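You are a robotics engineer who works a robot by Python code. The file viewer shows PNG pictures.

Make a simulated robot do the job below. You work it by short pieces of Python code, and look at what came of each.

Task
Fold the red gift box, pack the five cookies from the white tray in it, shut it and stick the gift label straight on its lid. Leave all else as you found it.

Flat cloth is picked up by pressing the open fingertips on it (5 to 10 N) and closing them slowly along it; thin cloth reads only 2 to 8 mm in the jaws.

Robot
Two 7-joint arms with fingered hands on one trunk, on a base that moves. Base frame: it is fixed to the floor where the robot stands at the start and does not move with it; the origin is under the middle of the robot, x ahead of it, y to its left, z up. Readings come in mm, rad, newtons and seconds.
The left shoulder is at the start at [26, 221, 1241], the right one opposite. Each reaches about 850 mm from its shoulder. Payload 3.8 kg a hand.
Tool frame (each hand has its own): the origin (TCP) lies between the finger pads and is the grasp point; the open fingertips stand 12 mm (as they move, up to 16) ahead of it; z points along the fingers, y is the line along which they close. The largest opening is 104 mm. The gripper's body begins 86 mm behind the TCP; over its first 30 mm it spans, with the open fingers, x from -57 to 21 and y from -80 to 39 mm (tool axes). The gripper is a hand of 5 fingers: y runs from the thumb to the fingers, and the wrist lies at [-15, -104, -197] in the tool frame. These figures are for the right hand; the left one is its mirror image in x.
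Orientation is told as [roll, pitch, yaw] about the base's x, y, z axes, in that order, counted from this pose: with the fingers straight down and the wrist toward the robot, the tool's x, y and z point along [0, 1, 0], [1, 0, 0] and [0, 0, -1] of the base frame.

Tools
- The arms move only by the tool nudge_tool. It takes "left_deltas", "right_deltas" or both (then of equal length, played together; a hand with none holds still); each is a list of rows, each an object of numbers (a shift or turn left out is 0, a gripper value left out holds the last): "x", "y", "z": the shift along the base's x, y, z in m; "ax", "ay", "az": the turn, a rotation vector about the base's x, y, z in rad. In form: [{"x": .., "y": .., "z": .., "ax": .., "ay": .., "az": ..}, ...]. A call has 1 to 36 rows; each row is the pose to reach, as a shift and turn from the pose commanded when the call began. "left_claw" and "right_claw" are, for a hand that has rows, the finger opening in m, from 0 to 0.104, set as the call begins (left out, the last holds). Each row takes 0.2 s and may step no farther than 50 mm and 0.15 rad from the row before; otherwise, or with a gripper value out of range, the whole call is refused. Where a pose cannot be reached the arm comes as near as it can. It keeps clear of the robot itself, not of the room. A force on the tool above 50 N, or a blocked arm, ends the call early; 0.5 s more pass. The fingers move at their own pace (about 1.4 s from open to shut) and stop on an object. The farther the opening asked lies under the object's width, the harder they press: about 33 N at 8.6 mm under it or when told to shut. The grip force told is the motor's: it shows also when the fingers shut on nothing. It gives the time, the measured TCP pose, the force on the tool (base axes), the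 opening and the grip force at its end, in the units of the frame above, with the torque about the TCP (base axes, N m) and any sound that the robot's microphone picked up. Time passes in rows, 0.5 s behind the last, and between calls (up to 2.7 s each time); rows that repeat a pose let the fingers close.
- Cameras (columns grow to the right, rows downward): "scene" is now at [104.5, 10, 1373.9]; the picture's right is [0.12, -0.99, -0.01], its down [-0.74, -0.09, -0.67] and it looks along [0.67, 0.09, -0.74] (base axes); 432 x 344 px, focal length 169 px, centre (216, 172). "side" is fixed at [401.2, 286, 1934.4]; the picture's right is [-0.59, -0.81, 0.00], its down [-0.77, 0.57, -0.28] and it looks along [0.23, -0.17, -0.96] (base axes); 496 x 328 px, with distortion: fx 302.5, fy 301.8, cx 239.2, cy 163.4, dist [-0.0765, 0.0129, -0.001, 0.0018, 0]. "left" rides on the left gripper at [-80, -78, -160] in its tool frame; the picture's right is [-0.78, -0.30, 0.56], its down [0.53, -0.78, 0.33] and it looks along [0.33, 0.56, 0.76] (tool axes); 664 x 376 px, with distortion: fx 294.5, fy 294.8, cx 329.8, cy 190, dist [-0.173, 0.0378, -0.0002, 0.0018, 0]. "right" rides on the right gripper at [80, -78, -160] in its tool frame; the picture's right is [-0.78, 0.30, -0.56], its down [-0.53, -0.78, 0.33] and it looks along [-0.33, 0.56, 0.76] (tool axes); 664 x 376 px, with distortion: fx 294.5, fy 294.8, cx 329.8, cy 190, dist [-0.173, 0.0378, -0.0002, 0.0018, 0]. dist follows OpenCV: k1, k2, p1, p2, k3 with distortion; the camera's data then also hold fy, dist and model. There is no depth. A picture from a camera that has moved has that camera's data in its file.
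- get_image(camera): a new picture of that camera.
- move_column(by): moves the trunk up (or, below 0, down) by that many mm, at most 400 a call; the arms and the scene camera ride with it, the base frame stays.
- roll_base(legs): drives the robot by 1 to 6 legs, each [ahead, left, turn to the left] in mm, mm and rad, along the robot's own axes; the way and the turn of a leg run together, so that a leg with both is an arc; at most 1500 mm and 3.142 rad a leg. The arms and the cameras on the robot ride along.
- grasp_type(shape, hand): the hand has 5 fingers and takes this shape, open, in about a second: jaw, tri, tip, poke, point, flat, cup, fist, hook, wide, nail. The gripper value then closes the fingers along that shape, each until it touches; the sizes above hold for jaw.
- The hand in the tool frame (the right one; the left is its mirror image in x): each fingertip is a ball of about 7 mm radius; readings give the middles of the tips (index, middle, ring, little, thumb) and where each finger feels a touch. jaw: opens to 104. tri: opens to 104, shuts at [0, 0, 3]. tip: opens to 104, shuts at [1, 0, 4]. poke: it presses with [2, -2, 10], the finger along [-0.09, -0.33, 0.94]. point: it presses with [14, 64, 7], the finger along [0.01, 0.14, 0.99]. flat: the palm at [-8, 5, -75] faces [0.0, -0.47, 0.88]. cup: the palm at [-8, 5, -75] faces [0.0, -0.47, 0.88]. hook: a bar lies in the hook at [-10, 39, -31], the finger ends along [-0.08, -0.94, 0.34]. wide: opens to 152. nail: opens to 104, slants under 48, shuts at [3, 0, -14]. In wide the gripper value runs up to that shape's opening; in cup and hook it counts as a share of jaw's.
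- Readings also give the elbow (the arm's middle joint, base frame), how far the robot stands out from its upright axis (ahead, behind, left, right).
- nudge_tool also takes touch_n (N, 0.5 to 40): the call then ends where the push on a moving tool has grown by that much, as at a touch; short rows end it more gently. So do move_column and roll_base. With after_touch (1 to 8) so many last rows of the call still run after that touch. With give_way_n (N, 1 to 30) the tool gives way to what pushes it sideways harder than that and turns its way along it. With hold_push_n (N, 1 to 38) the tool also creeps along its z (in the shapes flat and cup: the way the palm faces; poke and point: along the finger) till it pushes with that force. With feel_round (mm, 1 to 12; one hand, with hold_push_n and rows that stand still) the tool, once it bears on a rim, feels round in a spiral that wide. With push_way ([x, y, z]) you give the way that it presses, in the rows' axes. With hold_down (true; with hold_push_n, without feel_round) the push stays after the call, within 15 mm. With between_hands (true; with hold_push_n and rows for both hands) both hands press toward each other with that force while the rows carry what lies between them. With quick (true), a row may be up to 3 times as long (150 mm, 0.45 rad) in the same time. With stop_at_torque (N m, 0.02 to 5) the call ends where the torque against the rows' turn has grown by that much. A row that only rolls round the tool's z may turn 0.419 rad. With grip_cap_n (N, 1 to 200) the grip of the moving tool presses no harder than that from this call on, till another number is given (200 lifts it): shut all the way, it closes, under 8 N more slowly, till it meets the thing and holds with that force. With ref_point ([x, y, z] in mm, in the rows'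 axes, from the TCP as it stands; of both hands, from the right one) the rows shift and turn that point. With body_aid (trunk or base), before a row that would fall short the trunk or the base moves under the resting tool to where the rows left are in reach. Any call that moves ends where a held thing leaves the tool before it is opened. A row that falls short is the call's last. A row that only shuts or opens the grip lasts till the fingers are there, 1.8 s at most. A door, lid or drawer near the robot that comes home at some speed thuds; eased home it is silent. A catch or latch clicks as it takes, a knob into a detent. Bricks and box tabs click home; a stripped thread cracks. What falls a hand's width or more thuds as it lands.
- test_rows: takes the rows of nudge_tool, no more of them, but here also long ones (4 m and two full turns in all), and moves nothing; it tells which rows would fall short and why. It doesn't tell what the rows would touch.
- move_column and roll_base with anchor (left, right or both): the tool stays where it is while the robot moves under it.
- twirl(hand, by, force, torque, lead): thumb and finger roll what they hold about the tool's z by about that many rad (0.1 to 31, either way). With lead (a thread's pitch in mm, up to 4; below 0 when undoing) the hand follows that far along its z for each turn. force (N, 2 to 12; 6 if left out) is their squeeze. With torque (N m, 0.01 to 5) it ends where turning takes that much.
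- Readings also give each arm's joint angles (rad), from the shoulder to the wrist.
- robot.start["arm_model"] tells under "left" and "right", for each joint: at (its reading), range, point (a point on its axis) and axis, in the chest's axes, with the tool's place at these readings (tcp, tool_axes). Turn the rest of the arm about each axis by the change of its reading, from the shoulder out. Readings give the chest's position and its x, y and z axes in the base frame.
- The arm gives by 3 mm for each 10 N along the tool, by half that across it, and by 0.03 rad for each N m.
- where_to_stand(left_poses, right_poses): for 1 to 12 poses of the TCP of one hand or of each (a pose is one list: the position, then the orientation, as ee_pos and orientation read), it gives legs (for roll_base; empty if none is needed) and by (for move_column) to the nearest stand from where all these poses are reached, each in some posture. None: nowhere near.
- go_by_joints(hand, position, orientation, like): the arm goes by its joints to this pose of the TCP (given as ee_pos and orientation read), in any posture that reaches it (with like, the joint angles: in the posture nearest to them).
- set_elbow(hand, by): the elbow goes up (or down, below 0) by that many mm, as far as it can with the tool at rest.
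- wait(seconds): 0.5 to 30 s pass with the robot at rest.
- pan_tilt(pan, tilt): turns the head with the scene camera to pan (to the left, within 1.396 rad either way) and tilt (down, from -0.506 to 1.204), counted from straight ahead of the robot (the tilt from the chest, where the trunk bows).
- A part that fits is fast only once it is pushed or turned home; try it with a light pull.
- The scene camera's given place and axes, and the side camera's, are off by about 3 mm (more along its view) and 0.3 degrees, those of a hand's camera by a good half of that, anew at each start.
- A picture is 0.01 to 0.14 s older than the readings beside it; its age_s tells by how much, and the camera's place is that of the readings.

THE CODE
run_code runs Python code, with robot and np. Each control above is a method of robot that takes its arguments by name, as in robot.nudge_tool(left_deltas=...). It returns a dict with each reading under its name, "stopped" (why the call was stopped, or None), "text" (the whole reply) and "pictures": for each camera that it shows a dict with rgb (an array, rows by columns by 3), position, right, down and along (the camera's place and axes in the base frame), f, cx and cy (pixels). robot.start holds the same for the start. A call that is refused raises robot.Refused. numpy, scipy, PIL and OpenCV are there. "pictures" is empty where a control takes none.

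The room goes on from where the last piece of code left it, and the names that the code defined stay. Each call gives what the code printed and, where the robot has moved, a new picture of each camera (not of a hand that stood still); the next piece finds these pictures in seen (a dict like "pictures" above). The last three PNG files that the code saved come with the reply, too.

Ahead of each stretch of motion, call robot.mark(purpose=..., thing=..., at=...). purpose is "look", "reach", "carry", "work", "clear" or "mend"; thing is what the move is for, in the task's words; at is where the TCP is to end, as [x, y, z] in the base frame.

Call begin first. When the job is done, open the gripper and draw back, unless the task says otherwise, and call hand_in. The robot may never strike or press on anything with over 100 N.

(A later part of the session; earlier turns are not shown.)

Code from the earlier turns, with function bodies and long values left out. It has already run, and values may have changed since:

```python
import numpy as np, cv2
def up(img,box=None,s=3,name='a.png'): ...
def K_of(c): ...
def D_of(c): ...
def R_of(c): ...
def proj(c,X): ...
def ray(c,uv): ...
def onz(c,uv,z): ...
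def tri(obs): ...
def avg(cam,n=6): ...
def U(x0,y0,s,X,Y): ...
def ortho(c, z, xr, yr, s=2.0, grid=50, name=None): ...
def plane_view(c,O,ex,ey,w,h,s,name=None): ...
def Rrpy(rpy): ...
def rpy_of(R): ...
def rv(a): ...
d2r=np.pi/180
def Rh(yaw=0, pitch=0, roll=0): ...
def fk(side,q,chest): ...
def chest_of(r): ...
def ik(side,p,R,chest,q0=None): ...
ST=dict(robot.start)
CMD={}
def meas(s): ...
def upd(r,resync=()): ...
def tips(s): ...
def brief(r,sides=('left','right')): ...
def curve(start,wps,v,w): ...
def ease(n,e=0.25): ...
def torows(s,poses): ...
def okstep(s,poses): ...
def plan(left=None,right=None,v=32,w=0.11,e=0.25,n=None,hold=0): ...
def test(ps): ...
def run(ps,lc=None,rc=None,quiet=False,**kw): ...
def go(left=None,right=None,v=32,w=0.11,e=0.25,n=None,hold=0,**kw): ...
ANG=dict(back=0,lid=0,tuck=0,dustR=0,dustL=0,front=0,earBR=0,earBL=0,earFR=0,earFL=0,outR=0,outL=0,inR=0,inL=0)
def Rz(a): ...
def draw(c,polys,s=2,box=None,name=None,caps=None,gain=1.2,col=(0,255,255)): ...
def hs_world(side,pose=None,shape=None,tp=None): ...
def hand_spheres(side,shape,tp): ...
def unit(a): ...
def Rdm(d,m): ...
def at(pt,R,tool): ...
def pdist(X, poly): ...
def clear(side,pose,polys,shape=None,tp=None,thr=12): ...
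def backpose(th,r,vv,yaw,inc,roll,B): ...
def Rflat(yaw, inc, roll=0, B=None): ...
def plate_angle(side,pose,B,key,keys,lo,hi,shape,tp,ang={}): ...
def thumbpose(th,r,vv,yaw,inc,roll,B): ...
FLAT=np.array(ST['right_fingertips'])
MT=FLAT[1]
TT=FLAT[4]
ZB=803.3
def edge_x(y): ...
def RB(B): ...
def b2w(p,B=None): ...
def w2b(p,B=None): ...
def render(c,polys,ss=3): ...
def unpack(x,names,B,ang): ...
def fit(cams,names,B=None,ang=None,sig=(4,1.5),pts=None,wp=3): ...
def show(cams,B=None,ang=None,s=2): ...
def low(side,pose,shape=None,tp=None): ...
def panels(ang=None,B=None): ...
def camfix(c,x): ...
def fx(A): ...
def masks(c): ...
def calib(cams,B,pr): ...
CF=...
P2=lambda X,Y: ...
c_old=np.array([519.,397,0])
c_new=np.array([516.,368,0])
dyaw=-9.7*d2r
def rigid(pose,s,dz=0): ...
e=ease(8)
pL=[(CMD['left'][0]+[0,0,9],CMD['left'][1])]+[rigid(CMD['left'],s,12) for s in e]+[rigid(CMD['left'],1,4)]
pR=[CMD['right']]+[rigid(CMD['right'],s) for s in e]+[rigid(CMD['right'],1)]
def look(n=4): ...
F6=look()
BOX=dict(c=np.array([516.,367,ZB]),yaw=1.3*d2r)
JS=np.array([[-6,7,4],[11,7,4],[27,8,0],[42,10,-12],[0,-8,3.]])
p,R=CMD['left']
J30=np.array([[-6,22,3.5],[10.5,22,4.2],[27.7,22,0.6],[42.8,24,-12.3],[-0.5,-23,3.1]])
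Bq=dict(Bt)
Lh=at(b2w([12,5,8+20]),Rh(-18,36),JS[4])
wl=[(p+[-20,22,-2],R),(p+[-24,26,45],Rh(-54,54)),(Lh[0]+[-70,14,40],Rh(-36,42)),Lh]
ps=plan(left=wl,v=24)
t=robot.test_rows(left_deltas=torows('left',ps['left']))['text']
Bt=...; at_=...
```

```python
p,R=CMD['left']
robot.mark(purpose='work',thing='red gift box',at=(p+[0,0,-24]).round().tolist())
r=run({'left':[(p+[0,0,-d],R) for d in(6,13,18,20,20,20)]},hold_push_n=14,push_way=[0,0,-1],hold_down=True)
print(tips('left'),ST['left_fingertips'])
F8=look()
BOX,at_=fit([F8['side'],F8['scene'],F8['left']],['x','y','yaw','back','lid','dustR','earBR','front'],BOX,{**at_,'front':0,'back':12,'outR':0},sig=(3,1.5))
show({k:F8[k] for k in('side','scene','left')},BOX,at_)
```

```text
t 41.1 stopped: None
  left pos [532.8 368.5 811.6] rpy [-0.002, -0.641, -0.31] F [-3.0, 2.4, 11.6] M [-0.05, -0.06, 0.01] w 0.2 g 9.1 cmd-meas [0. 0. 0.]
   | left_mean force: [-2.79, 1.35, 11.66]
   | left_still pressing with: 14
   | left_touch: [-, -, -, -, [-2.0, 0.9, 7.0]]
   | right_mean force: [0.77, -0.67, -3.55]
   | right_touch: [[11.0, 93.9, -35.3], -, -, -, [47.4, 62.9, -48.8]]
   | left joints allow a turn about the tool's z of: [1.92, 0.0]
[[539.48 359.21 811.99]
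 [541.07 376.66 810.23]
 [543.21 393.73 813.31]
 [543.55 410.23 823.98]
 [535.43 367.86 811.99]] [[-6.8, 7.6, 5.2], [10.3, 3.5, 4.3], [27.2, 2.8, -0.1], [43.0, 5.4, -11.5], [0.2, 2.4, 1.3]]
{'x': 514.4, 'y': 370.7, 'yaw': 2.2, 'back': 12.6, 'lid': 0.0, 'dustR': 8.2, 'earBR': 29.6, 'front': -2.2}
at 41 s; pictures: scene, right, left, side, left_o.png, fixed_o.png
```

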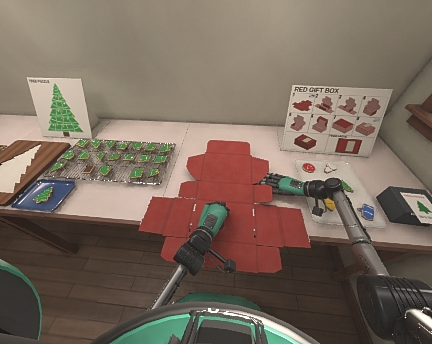

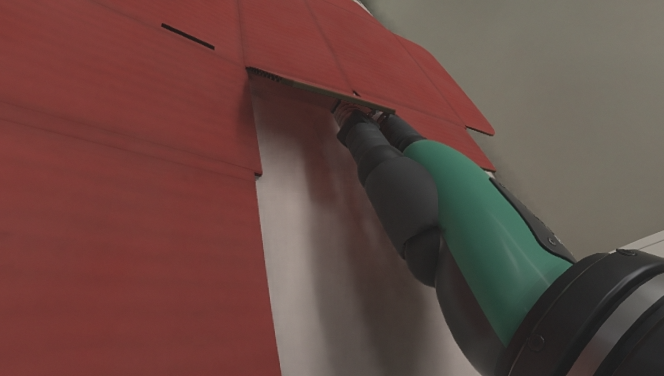

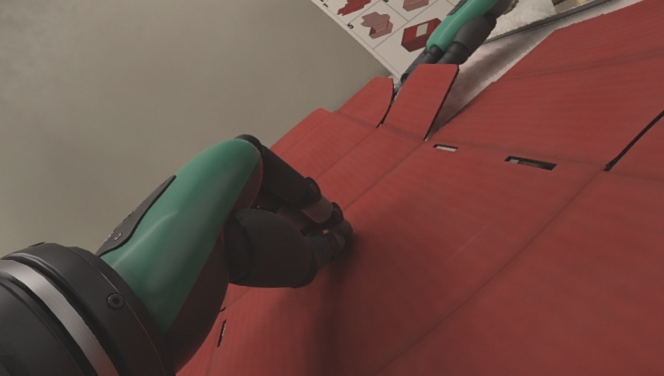

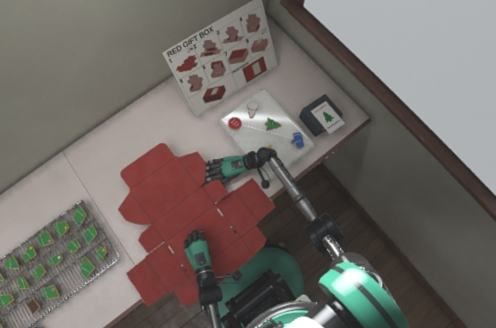

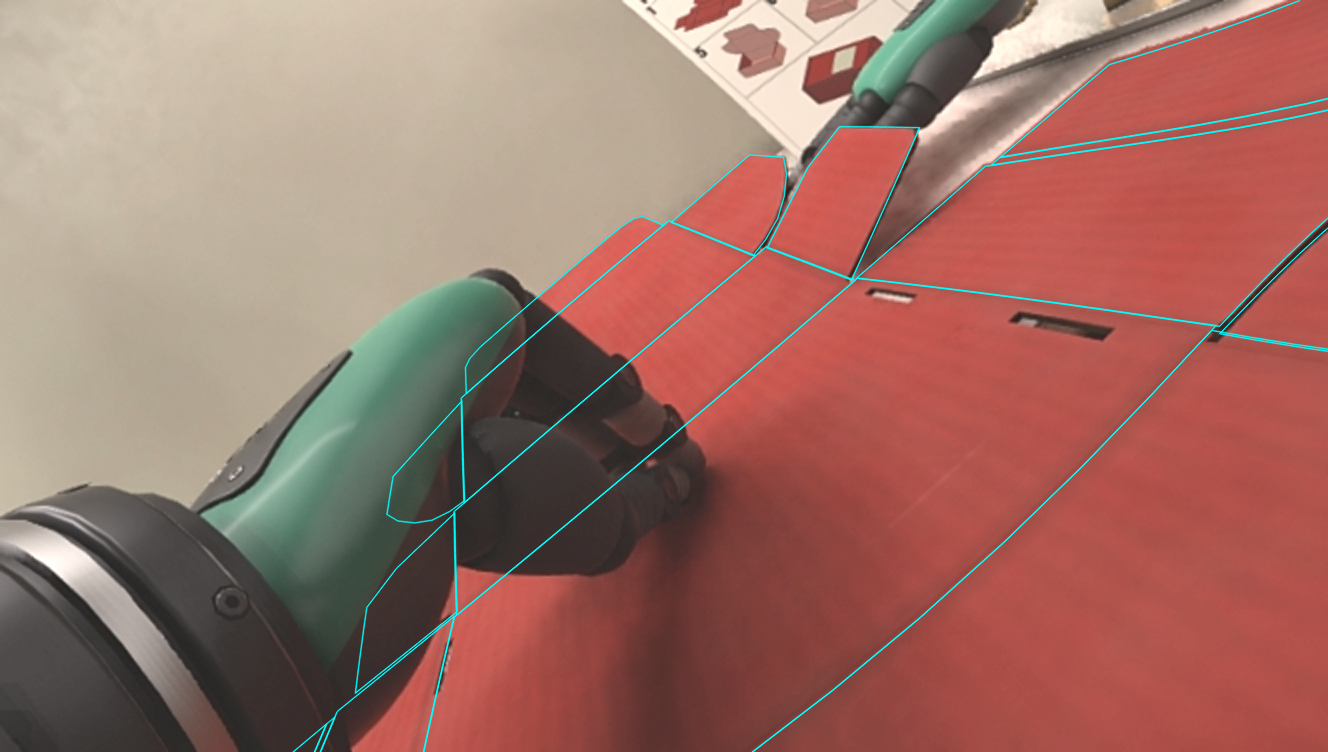

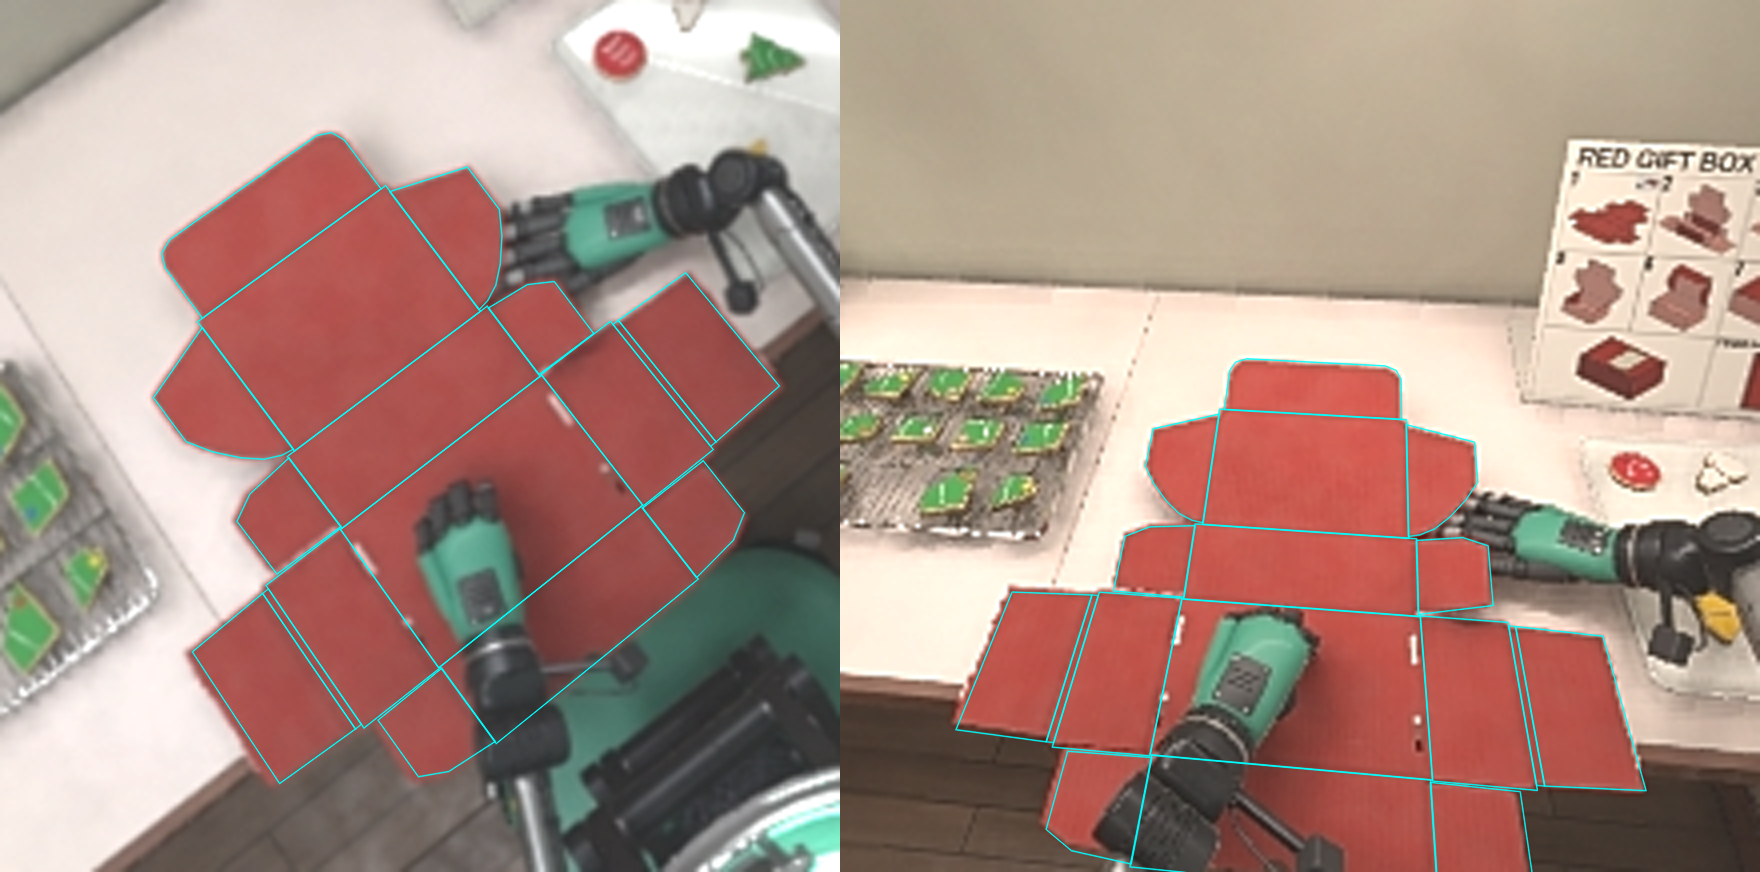

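```python
ANG.update(front=0)
W=[(17,84,-150,64,8,0),(32,96,-118,69,5,0),(52,98,-96,75,4,0),(72,98,-92,83,6,0),(88,97,-92,90,8,0)]
wr=[thumbpose(*a,BOX) for a in W]
ps=plan(right=wr,v=16)
q=ST['right_joint angles']
for x in ps['right']:
    q,e,mg=ik('right',*x,chest_of(ST),q);pa=plate_angle('right',x,BOX,'back',['back','lid','dustR'],0,110,'flat',FLAT)
    print(w2b(x[0]+x[1]@TT).round(),round(mg,2),low('right',x),pa,clear('right',x,{'e':panels(dict(back=pa[0]))['earBR']},thr=20))
test(ps)
```

```text
[ 134. -156.   20.] 0.77 (np.float64(0.8), 24, np.float64(32.2)) (np.float64(14.0), 'dustR', 35, array([ 204., -177.,   27.])) {'e': (-1.8, 69)}
[ 145. -155.   17.] 0.76 (np.float64(-1.2), 24, np.float64(41.1)) (np.float64(15.0), 'dustR', 6, array([ 180., -150.,   19.])) {'e': (-7.7, 68)}
[ 156. -153.   16.] 0.63 (np.float64(-1.9), 24, np.float64(39.2)) (np.float64(18.0), 'dustR', 3, array([ 184., -161.,   28.])) {'e': (-2.9, 66)}
[ 161. -148.   17.] 0.53 (np.float64(-0.2), 24, np.float64(38.5)) (np.float64(19.0), 'dustR', 3, array([ 190., -156.,   29.])) {'e': (0.7, 66)}
[ 163. -137.   25.] 0.49 (np.float64(8.7), 24, np.float64(43.7)) (np.float64(24.0), 'dustR', 2, array([ 186., -159.,   36.])) {'e': (1.2, 65)}
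[ 164. -124.   37.] 0.51 (np.float64(21.4), 24, np.float64(63.1)) (np.float64(30.0), 'dustR', 1, array([ 181., -159.,   47.])) {'e': (1.6, 63)}
[ 162. -114.   48.] 0.54 (np.float64(32.7), 24, np.float64(71.4)) (np.float64(38.0), 'dustR', 10, array([ 174., -167.,   58.])) {'e': (6.5, 63)}
[ 156. -104.   59.] 0.61 (np.float64(43.9), 24, np.float64(91.1)) (np.float64(46.0), 'dustR', 11, array([ 168., -172.,   73.])) {'e': (8.4, 63)}
[147. -97.  70.] 0.69 (np.float64(55.2), 24, np.float64(100.7)) (np.float64(53.0), 'dustR', 11, array([ 161., -164.,   83.])) {'e': (8.5, 63)}
[135. -94.  80.] 0.73 (np.float64(64.7), 24, np.float64(113.2)) (np.float64(61.0), 'dustR', 63, array([ 136., -136.,   79.])) {'e': (10.2, 63)}
[120. -92.  89.] 0.74 (np.float64(72.9), 24, np.float64(125.8)) (np.float64(69.0), 'lid', 67, array([ 122., -109.,   89.])) {'e': (10.4, 66)}
[107. -92.  93.] 0.71 (np.float64(76.4), 24, None) (np.float64(77.0), 'lid', 69, array([107., -92.,  93.])) {'e': (11.0, 66)}
[ 97. -92.  96.] 0.69 (np.float64(78.1), 24, None) (np.float64(83.0), 'lid', 69, array([ 97., -92.,  96.])) {'e': (11.2, 66)}
[ 90. -92.  97.] 0.68 (np.float64(78.6), 24, None) (np.float64(87.0), 'lid', 69, array([ 90., -92.,  97.])) {'e': (11.2, 66)}
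rows 14
every row is in reach
right fingertips at the last pose, as now bent (base frame): [[633.0, 329.0, 891.0], [656.0, 340.0, 888.0], [678.0, 332.0, 892.0], [701.0, 309.0, 896.0], [607.0, 284.0, 900.0]]
at 41 s; pictures: scene, side
```

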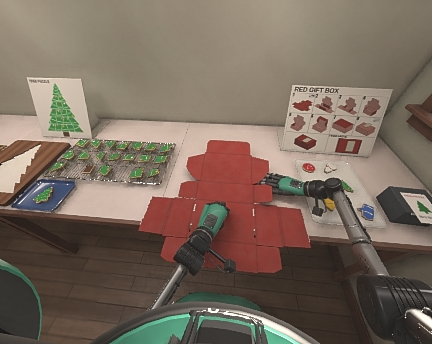

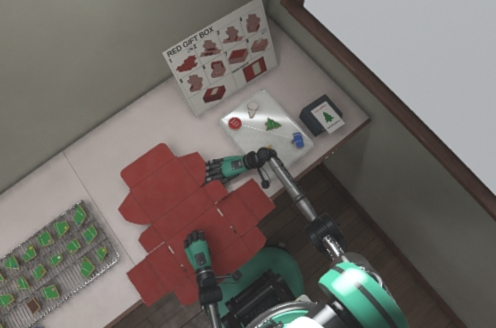

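```python
W=[(20,86,-150,64,7,10),(32,97,-122,69,4,18),(52,99,-97,75,4,18),(72,98,-92,83,6,10),(88,97,-92,90,8,5)]
wr=[thumbpose(*a,BOX) for a in W]
ps=plan(right=wr,v=15)
q=ST['right_joint angles'];ok=True
for x in ps['right']:
    q,e,mg=ik('right',*x,chest_of(ST),q);pa=plate_angle('right',x,BOX,'back',['back','lid','dustR'],0,110,'flat',FLAT)
    print(w2b(x[0]+x[1]@TT).round(),round(mg,2),low('right',x)[0],pa[:2],clear('right',x,{'e':panels(dict(back=pa[0]))['earBR']},thr=20))
    ok&=low('right',x)[0]>1
t=robot.test_rows(right_deltas=torows('right',ps['right']))['text']
if ok and t.startswith('every'):
    robot.mark(purpose='work',thing='red gift box',at=wr[-1][0].round().tolist())
    ps['right']+=[ps['right'][-1]]*2
    r=run(ps);brief(r,['left'])
    F9=look()
    Bt,at_=fit([F9['side'],F9['scene'],F9['left']],['x','y','yaw','back','lid','dustR','earBR'],BOX,dict(back=88,lid=3,dustR=10,earBR=10),sig=(3,1.5))
    show({k:F9[k] for k in('side','scene','left','right')},Bt,at_)
```

```text
[ 133. -156.   22.] 0.78 3.9 (np.float64(16.0), 'dustR') {'e': (-1.7, 69)}
[ 141. -155.   21.] 0.79 5.3 (np.float64(18.0), 'dustR') {'e': (-6.7, 69)}
[ 150. -154.   21.] 0.77 7.5 (np.float64(21.0), 'dustR') {'e': (-7.0, 66)}
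[ 158. -152.   21.] 0.75 10.3 (np.float64(23.0), 'dustR') {'e': (1.0, 66)}
[ 163. -148.   23.] 0.73 14.1 (np.float64(24.0), 'dustR') {'e': (4.1, 66)}
[ 165. -139.   30.] 0.72 22.6 (np.float64(29.0), 'dustR') {'e': (6.8, 65)}
[ 166. -128.   39.] 0.71 31.9 (np.float64(35.0), 'dustR') {'e': (8.4, 63)}
[ 163. -118.   49.] 0.72 41.0 (np.float64(42.0), 'dustR') {'e': (11.8, 63)}
[ 158. -108.   60.] 0.73 52.0 (np.float64(50.0), 'dustR') {'e': (14.9, 63)}
[149. -99.  69.] 0.75 61.8 (np.float64(57.0), 'dustR') {'e': (15.8, 63)}
[140. -95.  78.] 0.76 70.2 (np.float64(63.0), 'dustR') {'e': (16.6, 63)}
[127. -93.  86.] 0.79 78.3 (np.float64(68.0), 'dustR') {'e': (13.6, 66)}
[114. -92.  91.] 0.79 81.9 (np.float64(73.0), 'lid') {'e': (11.5, 66)}
[104. -92.  94.] 0.76 83.1 (np.float64(79.0), 'lid') {'e': (11.4, 66)}
[ 95. -92.  96.] 0.73 83.4 (np.float64(84.0), 'lid') {'e': (11.8, 66)}
[ 90. -92.  97.] 0.71 83.0 (np.float64(87.0), 'lid') {'e': (11.7, 66)}
t 45.3 stopped: None
  right pos [654.  248.4 840.7] rpy [-0.095, -0.345, 1.654] F [0.0, 0.2, 0.3] M [-0.01, 0.0, 0.0] w 95.8 g 0.1 cmd-meas [ 0.77 -0.56 -0.84]
   | left_mean force: [-0.77, 2.42, 13.89]
   | left_still pressing with: 14
   | left_touch: [-, [11.9, 2.9, 8.0], [31.8, -3.5, 7.6], -, [-1.0, 2.8, 6.3]]
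   | right_mean force: [-0.2, -0.2, 0.06]
   | right joints allow a turn about the tool's z of: [2.269, -0.698]
t 45.3 stopped: None
  left pos [532.8 369.1 811.3] rpy [0.005, -0.646, -0.312] F [-0.9, 2.6, 13.1] M [0.14, -0.12, 0.03] w 0.2 g 4.9 cmd-meas [ 0.  -0.6  0.3]
   | left_mean force: [-0.77, 2.42, 13.89]
   | left_still pressing with: 14
   | left_touch: [-, [11.9, 2.9, 8.0], [31.8, -3.5, 7.6], -, [-1.0, 2.8, 6.3]]
   | right_mean force: [-0.2, -0.2, 0.06]
   | right joints allow a turn about the tool's z of: [2.269, -0.698]
{'x': 511.5, 'y': 365.1, 'yaw': 10.2, 'back': -8.8, 'lid': 73.1, 'dustR': -91.0, 'earBR': 2.2}
at 45 s; pictures: scene, right, side, left_o.png, right_o.png, fixed_o.png
```

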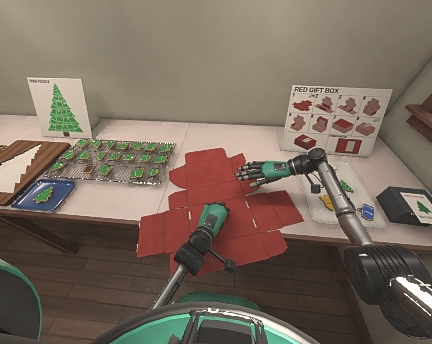

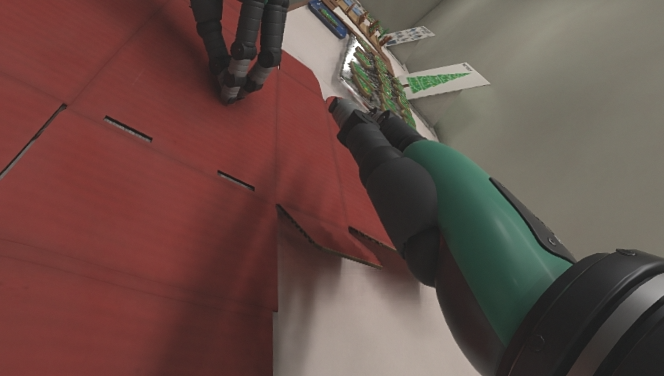

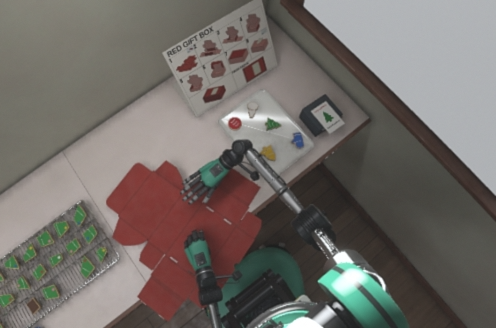

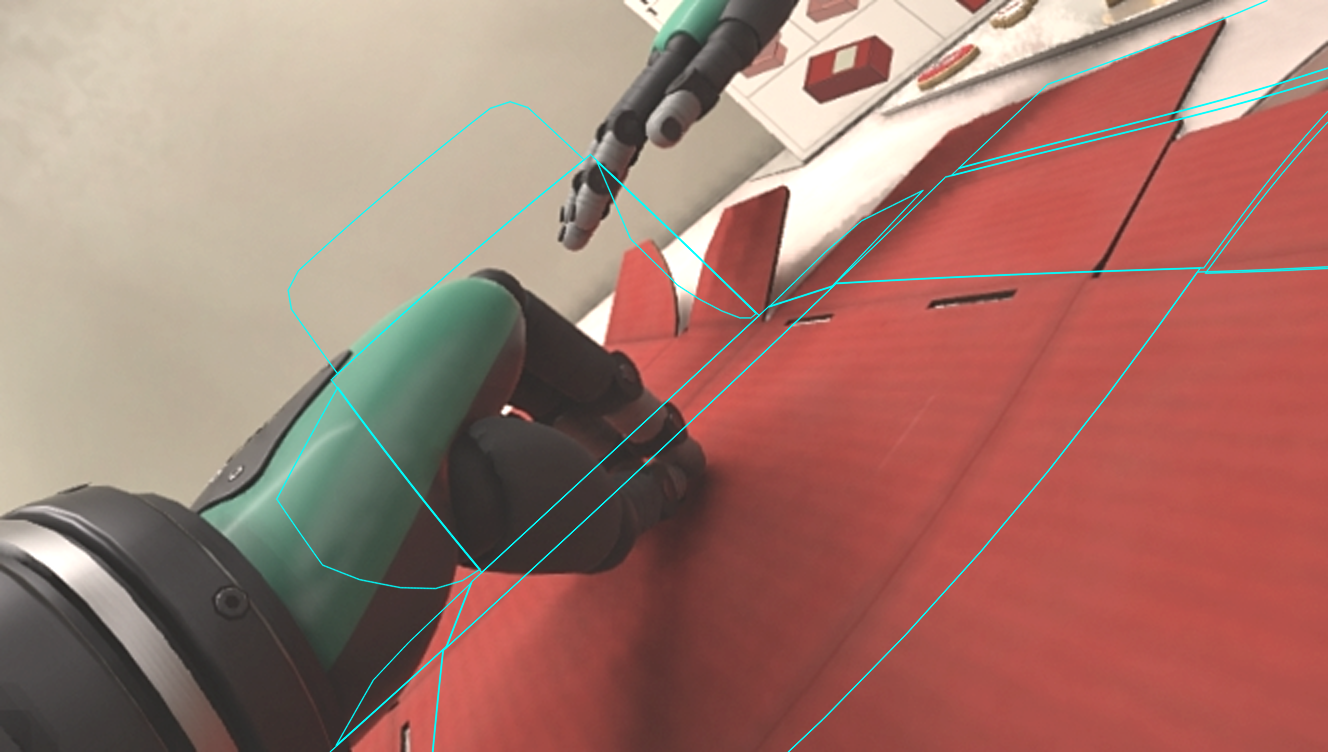

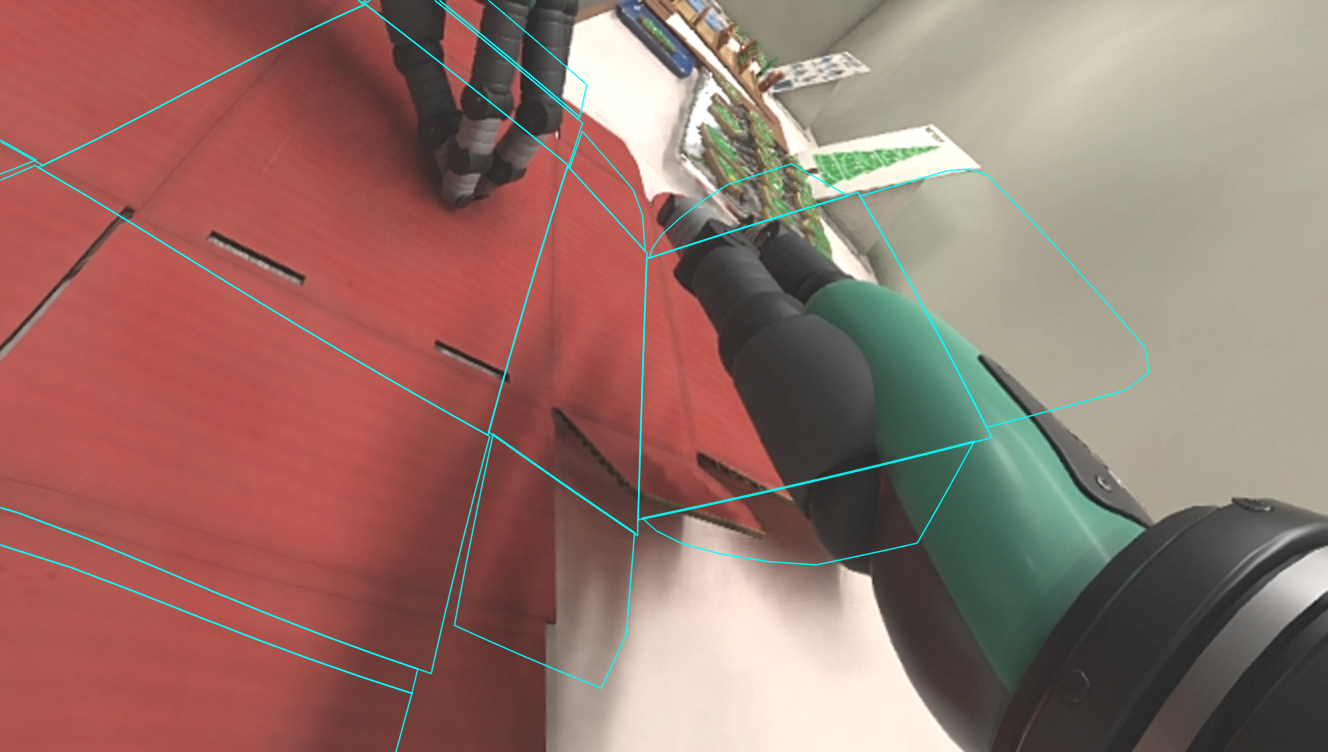

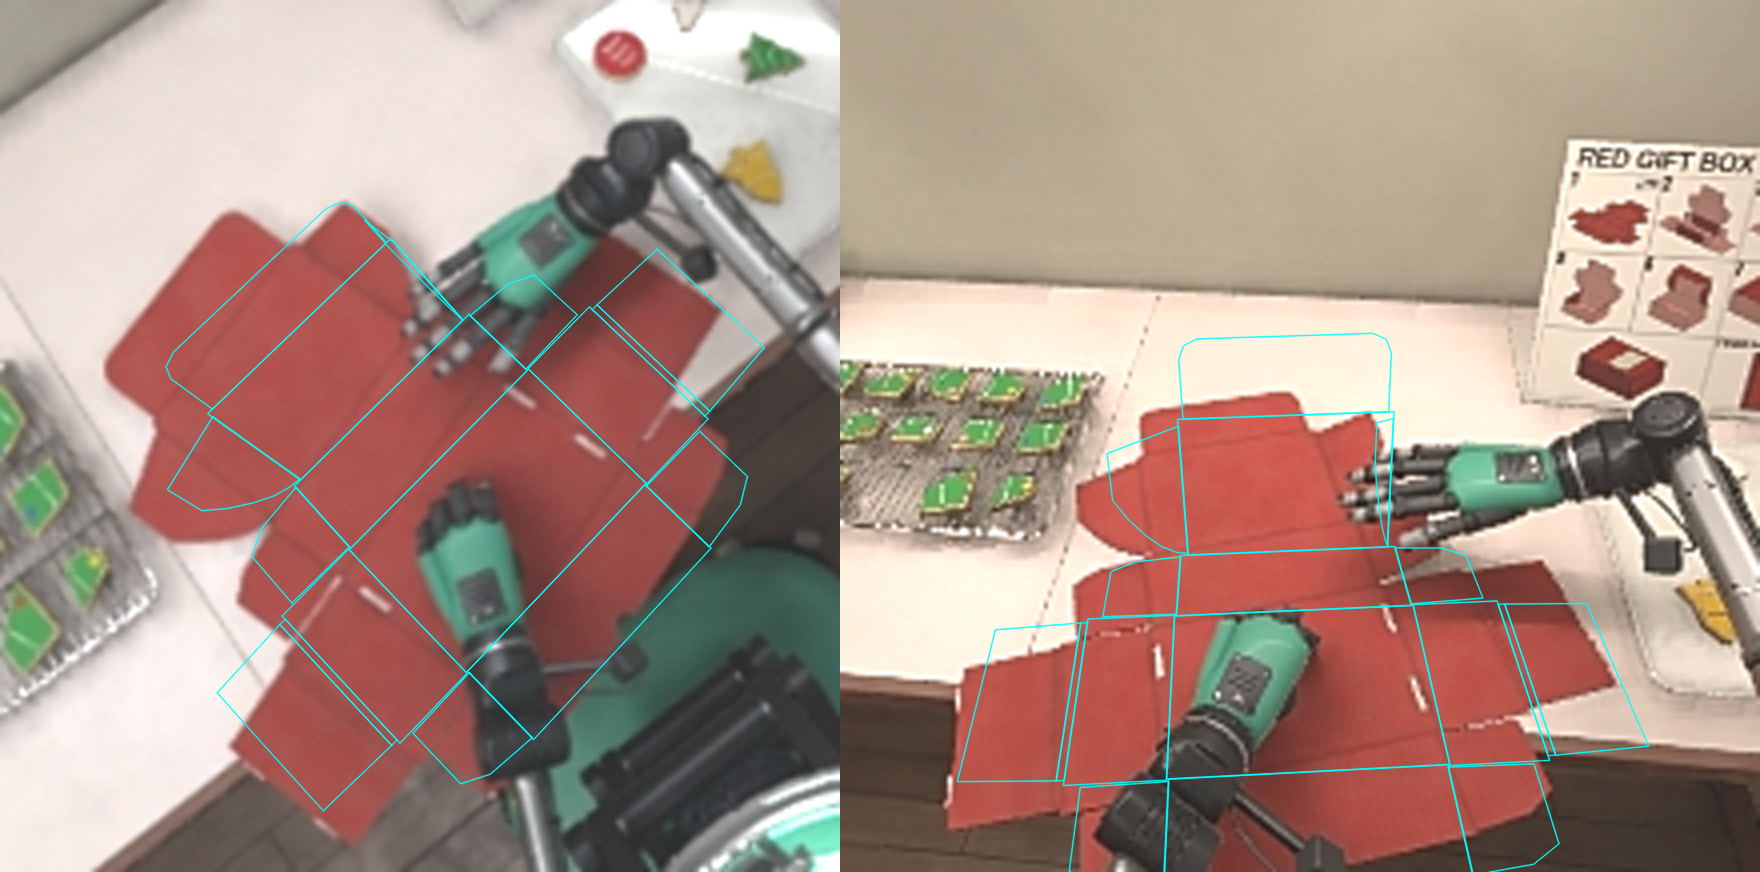

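```python
cr,cl=F9['right'],F9['left']
pts=[(cr,'base',0,P2(130,211)),(cr,'base',1,P2(555,408)),(cr,'earBR',2,P2(763,535)),(cr,'outR',2,P2(556,622)),(cr,'dustR',0,P2(700,455)),
(cl,'base',0,P2(1097,275)),(cl,'base',1,P2(768,320)),(cl,'earBR',2,P2(724,209)),(cl,'earBR',1,P2(786,187)),(cl,'dustR',5,P2(649,240)),(cl,'dustR',6,P2(627,250)),(cl,'inR',1,P2(1223,18))]
Bt,at_=fit([F9['side'],F9['scene']],['x','y','yaw','back','lid','dustR','earBR','front'],dict(c=np.array([515.,366,ZB]),yaw=0.36),dict(back=6,lid=0,dustR=35,earBR=30),sig=(3,1.5),pts=pts,wp=0.3)
show({k:F9[k] for k in('side','scene','left','right')},Bt,at_)
print(w2b(tips('left'),Bt))
```

```text
{'x': 514.8, 'y': 378.8, 'yaw': 19.2, 'back': 1.7, 'lid': -0.3, 'dustR': 44.3, 'earBR': 35.1, 'front': 11.3}
[[ 17.06 -26.01   8.4 ]
 [ 26.41 -10.26   7.46]
 [ 30.29   7.96   8.13]
 [ 35.08  22.95  19.06]
 [ 15.91 -15.76   9.85]]
at 45 s; pictures: left_o.png, right_o.png, fixed_o.png
```

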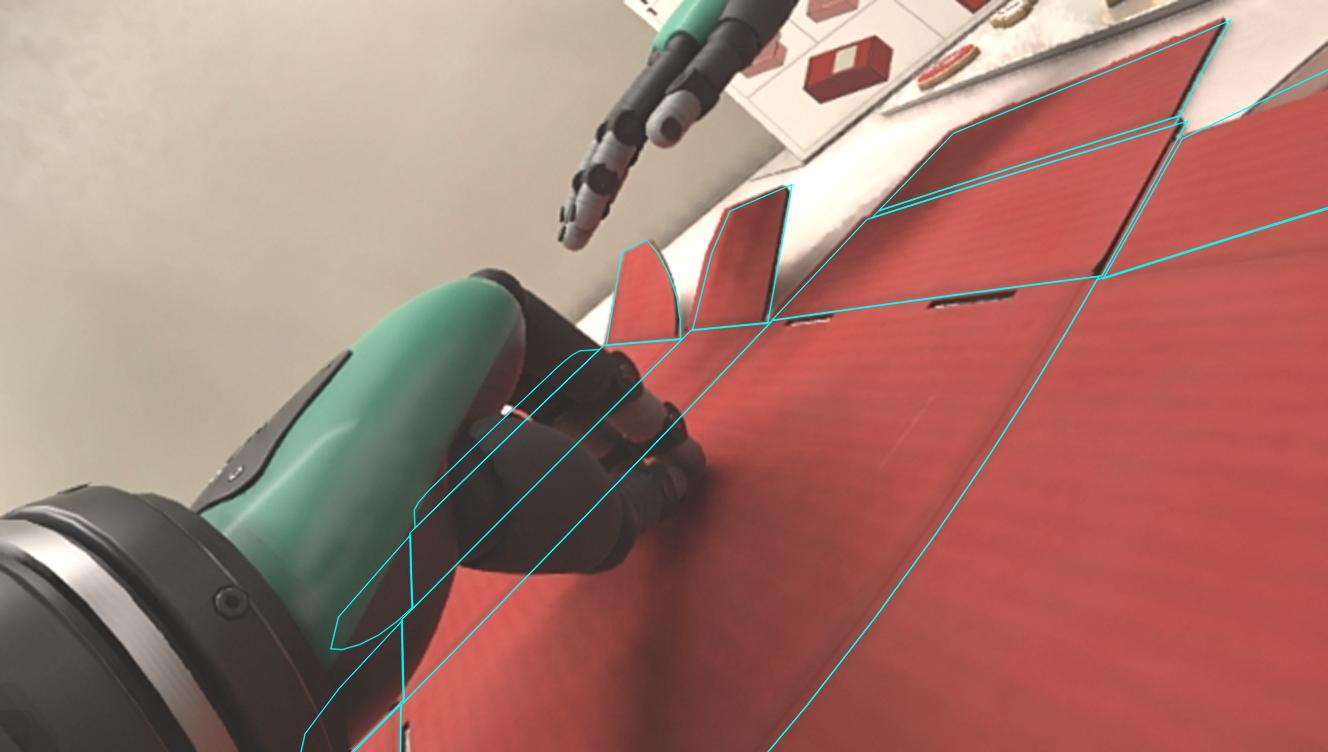

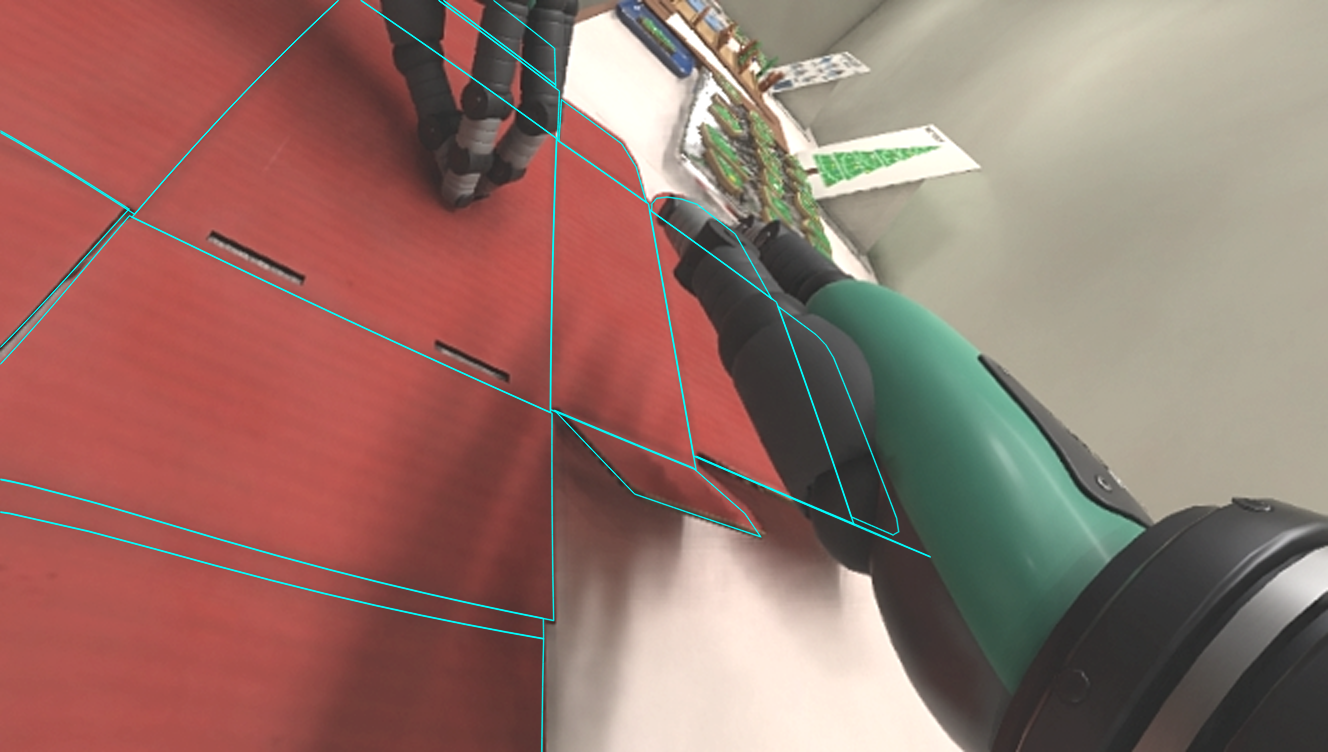

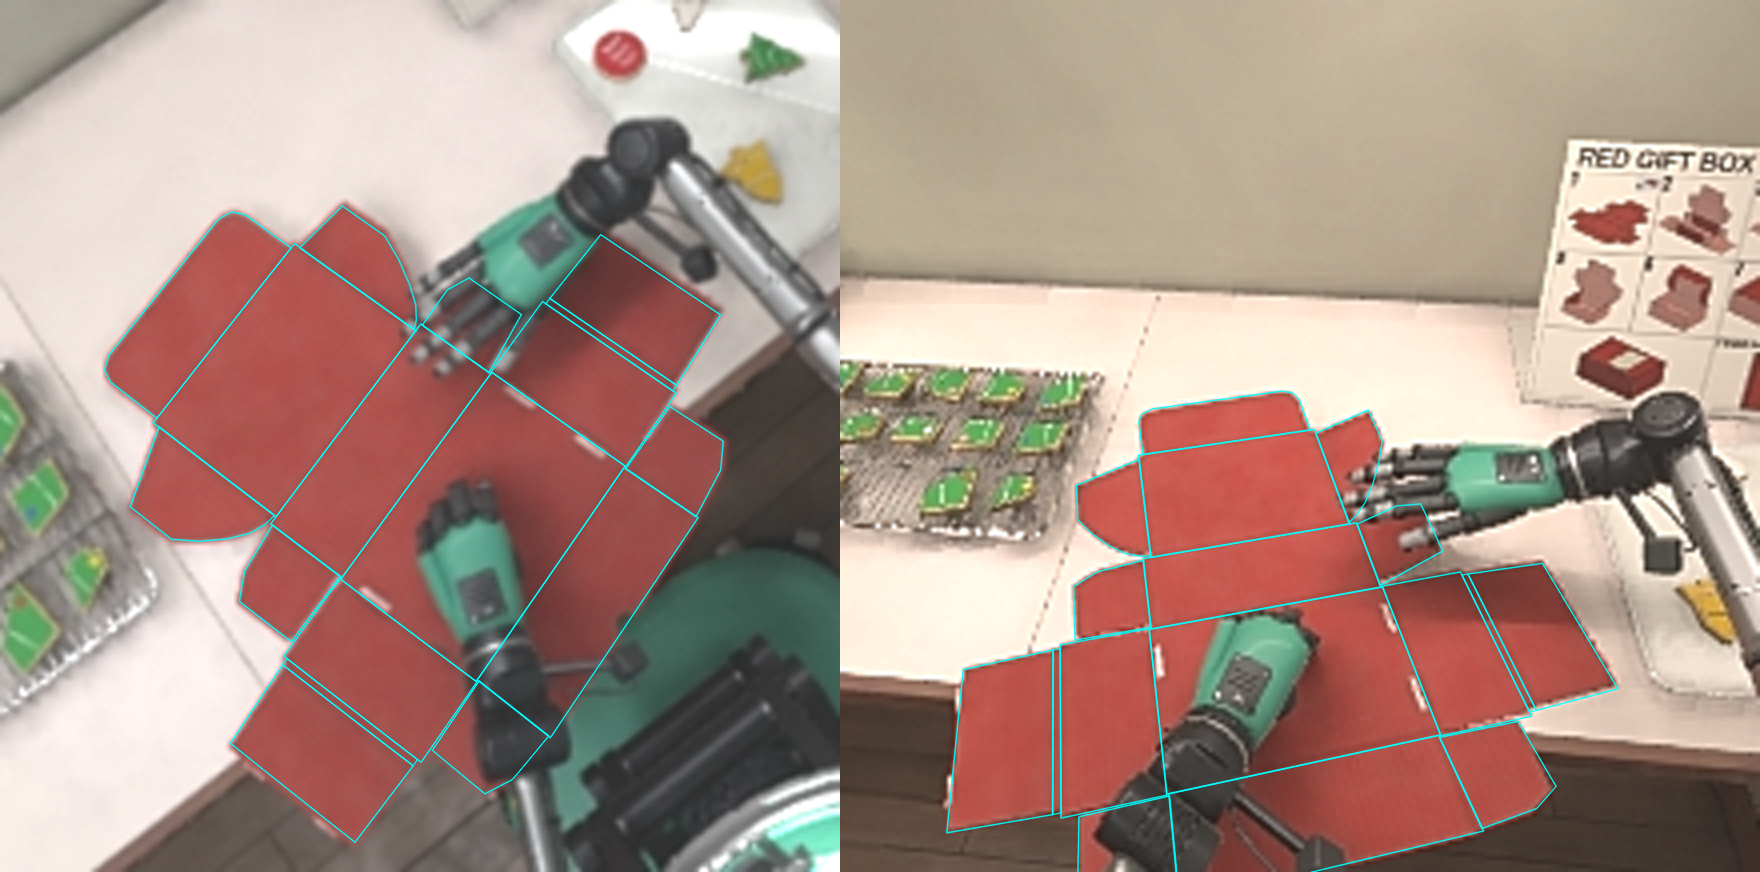

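```python
BOX=Bt;ANG.update(back=2,lid=0,dustR=44,earBR=35,front=3)
piv=np.array([540.,377,0])
Rk=Rflat(80,56,0)
h0=at(b2w([120,-104,40]),Rk,MT);h1=at(b2w([120,-111,10.5]),Rk,MT)
def about(pose,a,c=piv): Q=Rz(a*d2r);return (c+Q@(pose[0]-c),Q@pose[1])
ps=plan(right=[h0,h1],v=16,w=0.12)
print([(clear('right',x,panels(),thr=6)) for x in ps['right'][-4:]])
rot=[about(h1,-19.5*s) for s in ease(8)]
XL,rl=hs_world('left')
for x in(h0,h1,rot[-1]):
    X,rr=hs_world('right',x);print((np.linalg.norm(X[:,None]-XL[None],axis=2)-rr[:,None]-rl[None]).min(),ik('right',*x,chest_of(ST),ST['right_joint angles']))
ps['right']+=rot
t=robot.test_rows(right_deltas=torows('right',ps['right']))['text'];print(t[:200])
if t.startswith('every'):
    robot.mark(purpose='mend',thing='red gift box',at=rot[-1][0].round().tolist())
    CMD['left']=meas('left')
    r=run({'left':[CMD['left']]*2},hold_push_n=5,push_way=[0,0,-1],hold_down=True)
    ps['right']+=[rot[-1]]*2
    r=run(ps);print(w2b(tips('right')))
    F10=look()
    Bt,at_=fit([F10['side'],F10['scene']],['x','y','yaw','dustR','front'],dict(c=np.array([515.,380,ZB]),yaw=0.05),sig=(4,1.5))
    show({k:F10[k] for k in('side','scene','left','right')},Bt,at_)
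```

```text
[{}, {}, {'earBR': (5.2, 24)}, {'back': (-1.2, 24), 'earBR': (-2.8, 24)}]
93.86888360095813 (array([ 1.15,  0.39, -1.18,  1.11,  1.24, -1.47, -1.1 ]), np.float64(0.007138774199487916), np.float64(0.5379410083512874))
97.96092749128667 (array([ 1.12,  0.37, -1.19,  1.04,  1.22, -1.41, -1.15]), np.float64(0.004531976252099331), np.float64(0.5924724771035097))
94.4525529394965 (array([ 0.97,  0.64, -1.13,  1.45,  1.17, -1.4 , -0.68]), np.float64(0.0013275838819887316), np.float64(0.6055361945693671))
every row is in reach
right fingertips at the last pose, as now bent (base frame): [[613.0, 273.0, 823.0], [636.0, 271.0, 812.0], [658.0, 266.0, 823.0], [677.0, 250.0, 843.0], [581.0, 255.0, 862.0]]
t 46.1 stopped: None
  left pos [533.1 369.1 811.6] rpy [0.0, -0.639, -0.309] F [0.4, 1.7, 8.0] M [0.0, -0.06, 0.02] w 0.2 g 4.3 cmd-meas [0. 0. 0.]
   | left_mean force: [-0.41, 0.85, 9.1]
   | left_still pressing with: 5
   | left_touch: [-, -, -, -, [-0.9, 3.5, 6.0]]
   | right_mean force: [0.0, -0.28, 0.03]
   | left joints allow a turn about the tool's z of: [1.92, 0.0]
t 50.8 stopped: None
  right pos [606.7 176.2 848.2] rpy [-0.001, 0.485, 1.394] F [-0.1, 1.3, 1.1] M [0.11, -0.05, 0.0] w 95.8 g 0.2 cmd-meas [ 1.88 -0.08 -1.5 ]
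   | left_mean force: [-0.13, -0.08, 4.66]
   | left_still pressing with: 5
   | right_mean force: [0.23, -0.06, 0.99]
   | right_touch: [-, [-12.0, 107.2, -13.0], -, -, -]
   | right joints allow a turn about the tool's z of: [2.967, -1.222]
[[  56.9  -132.08   21.86]
 [  79.3  -138.77   11.26]
 [  95.83 -152.41   20.17]
 [ 108.74 -175.11   41.41]
 [  20.26 -139.22   60.91]]
{'x': 514.3, 'y': 379.0, 'yaw': 19.3, 'dustR': 41.5, 'front': 13.1}
at 51 s; pictures: scene, right, side, left_o.png, right_o.png, fixed_o.png
```

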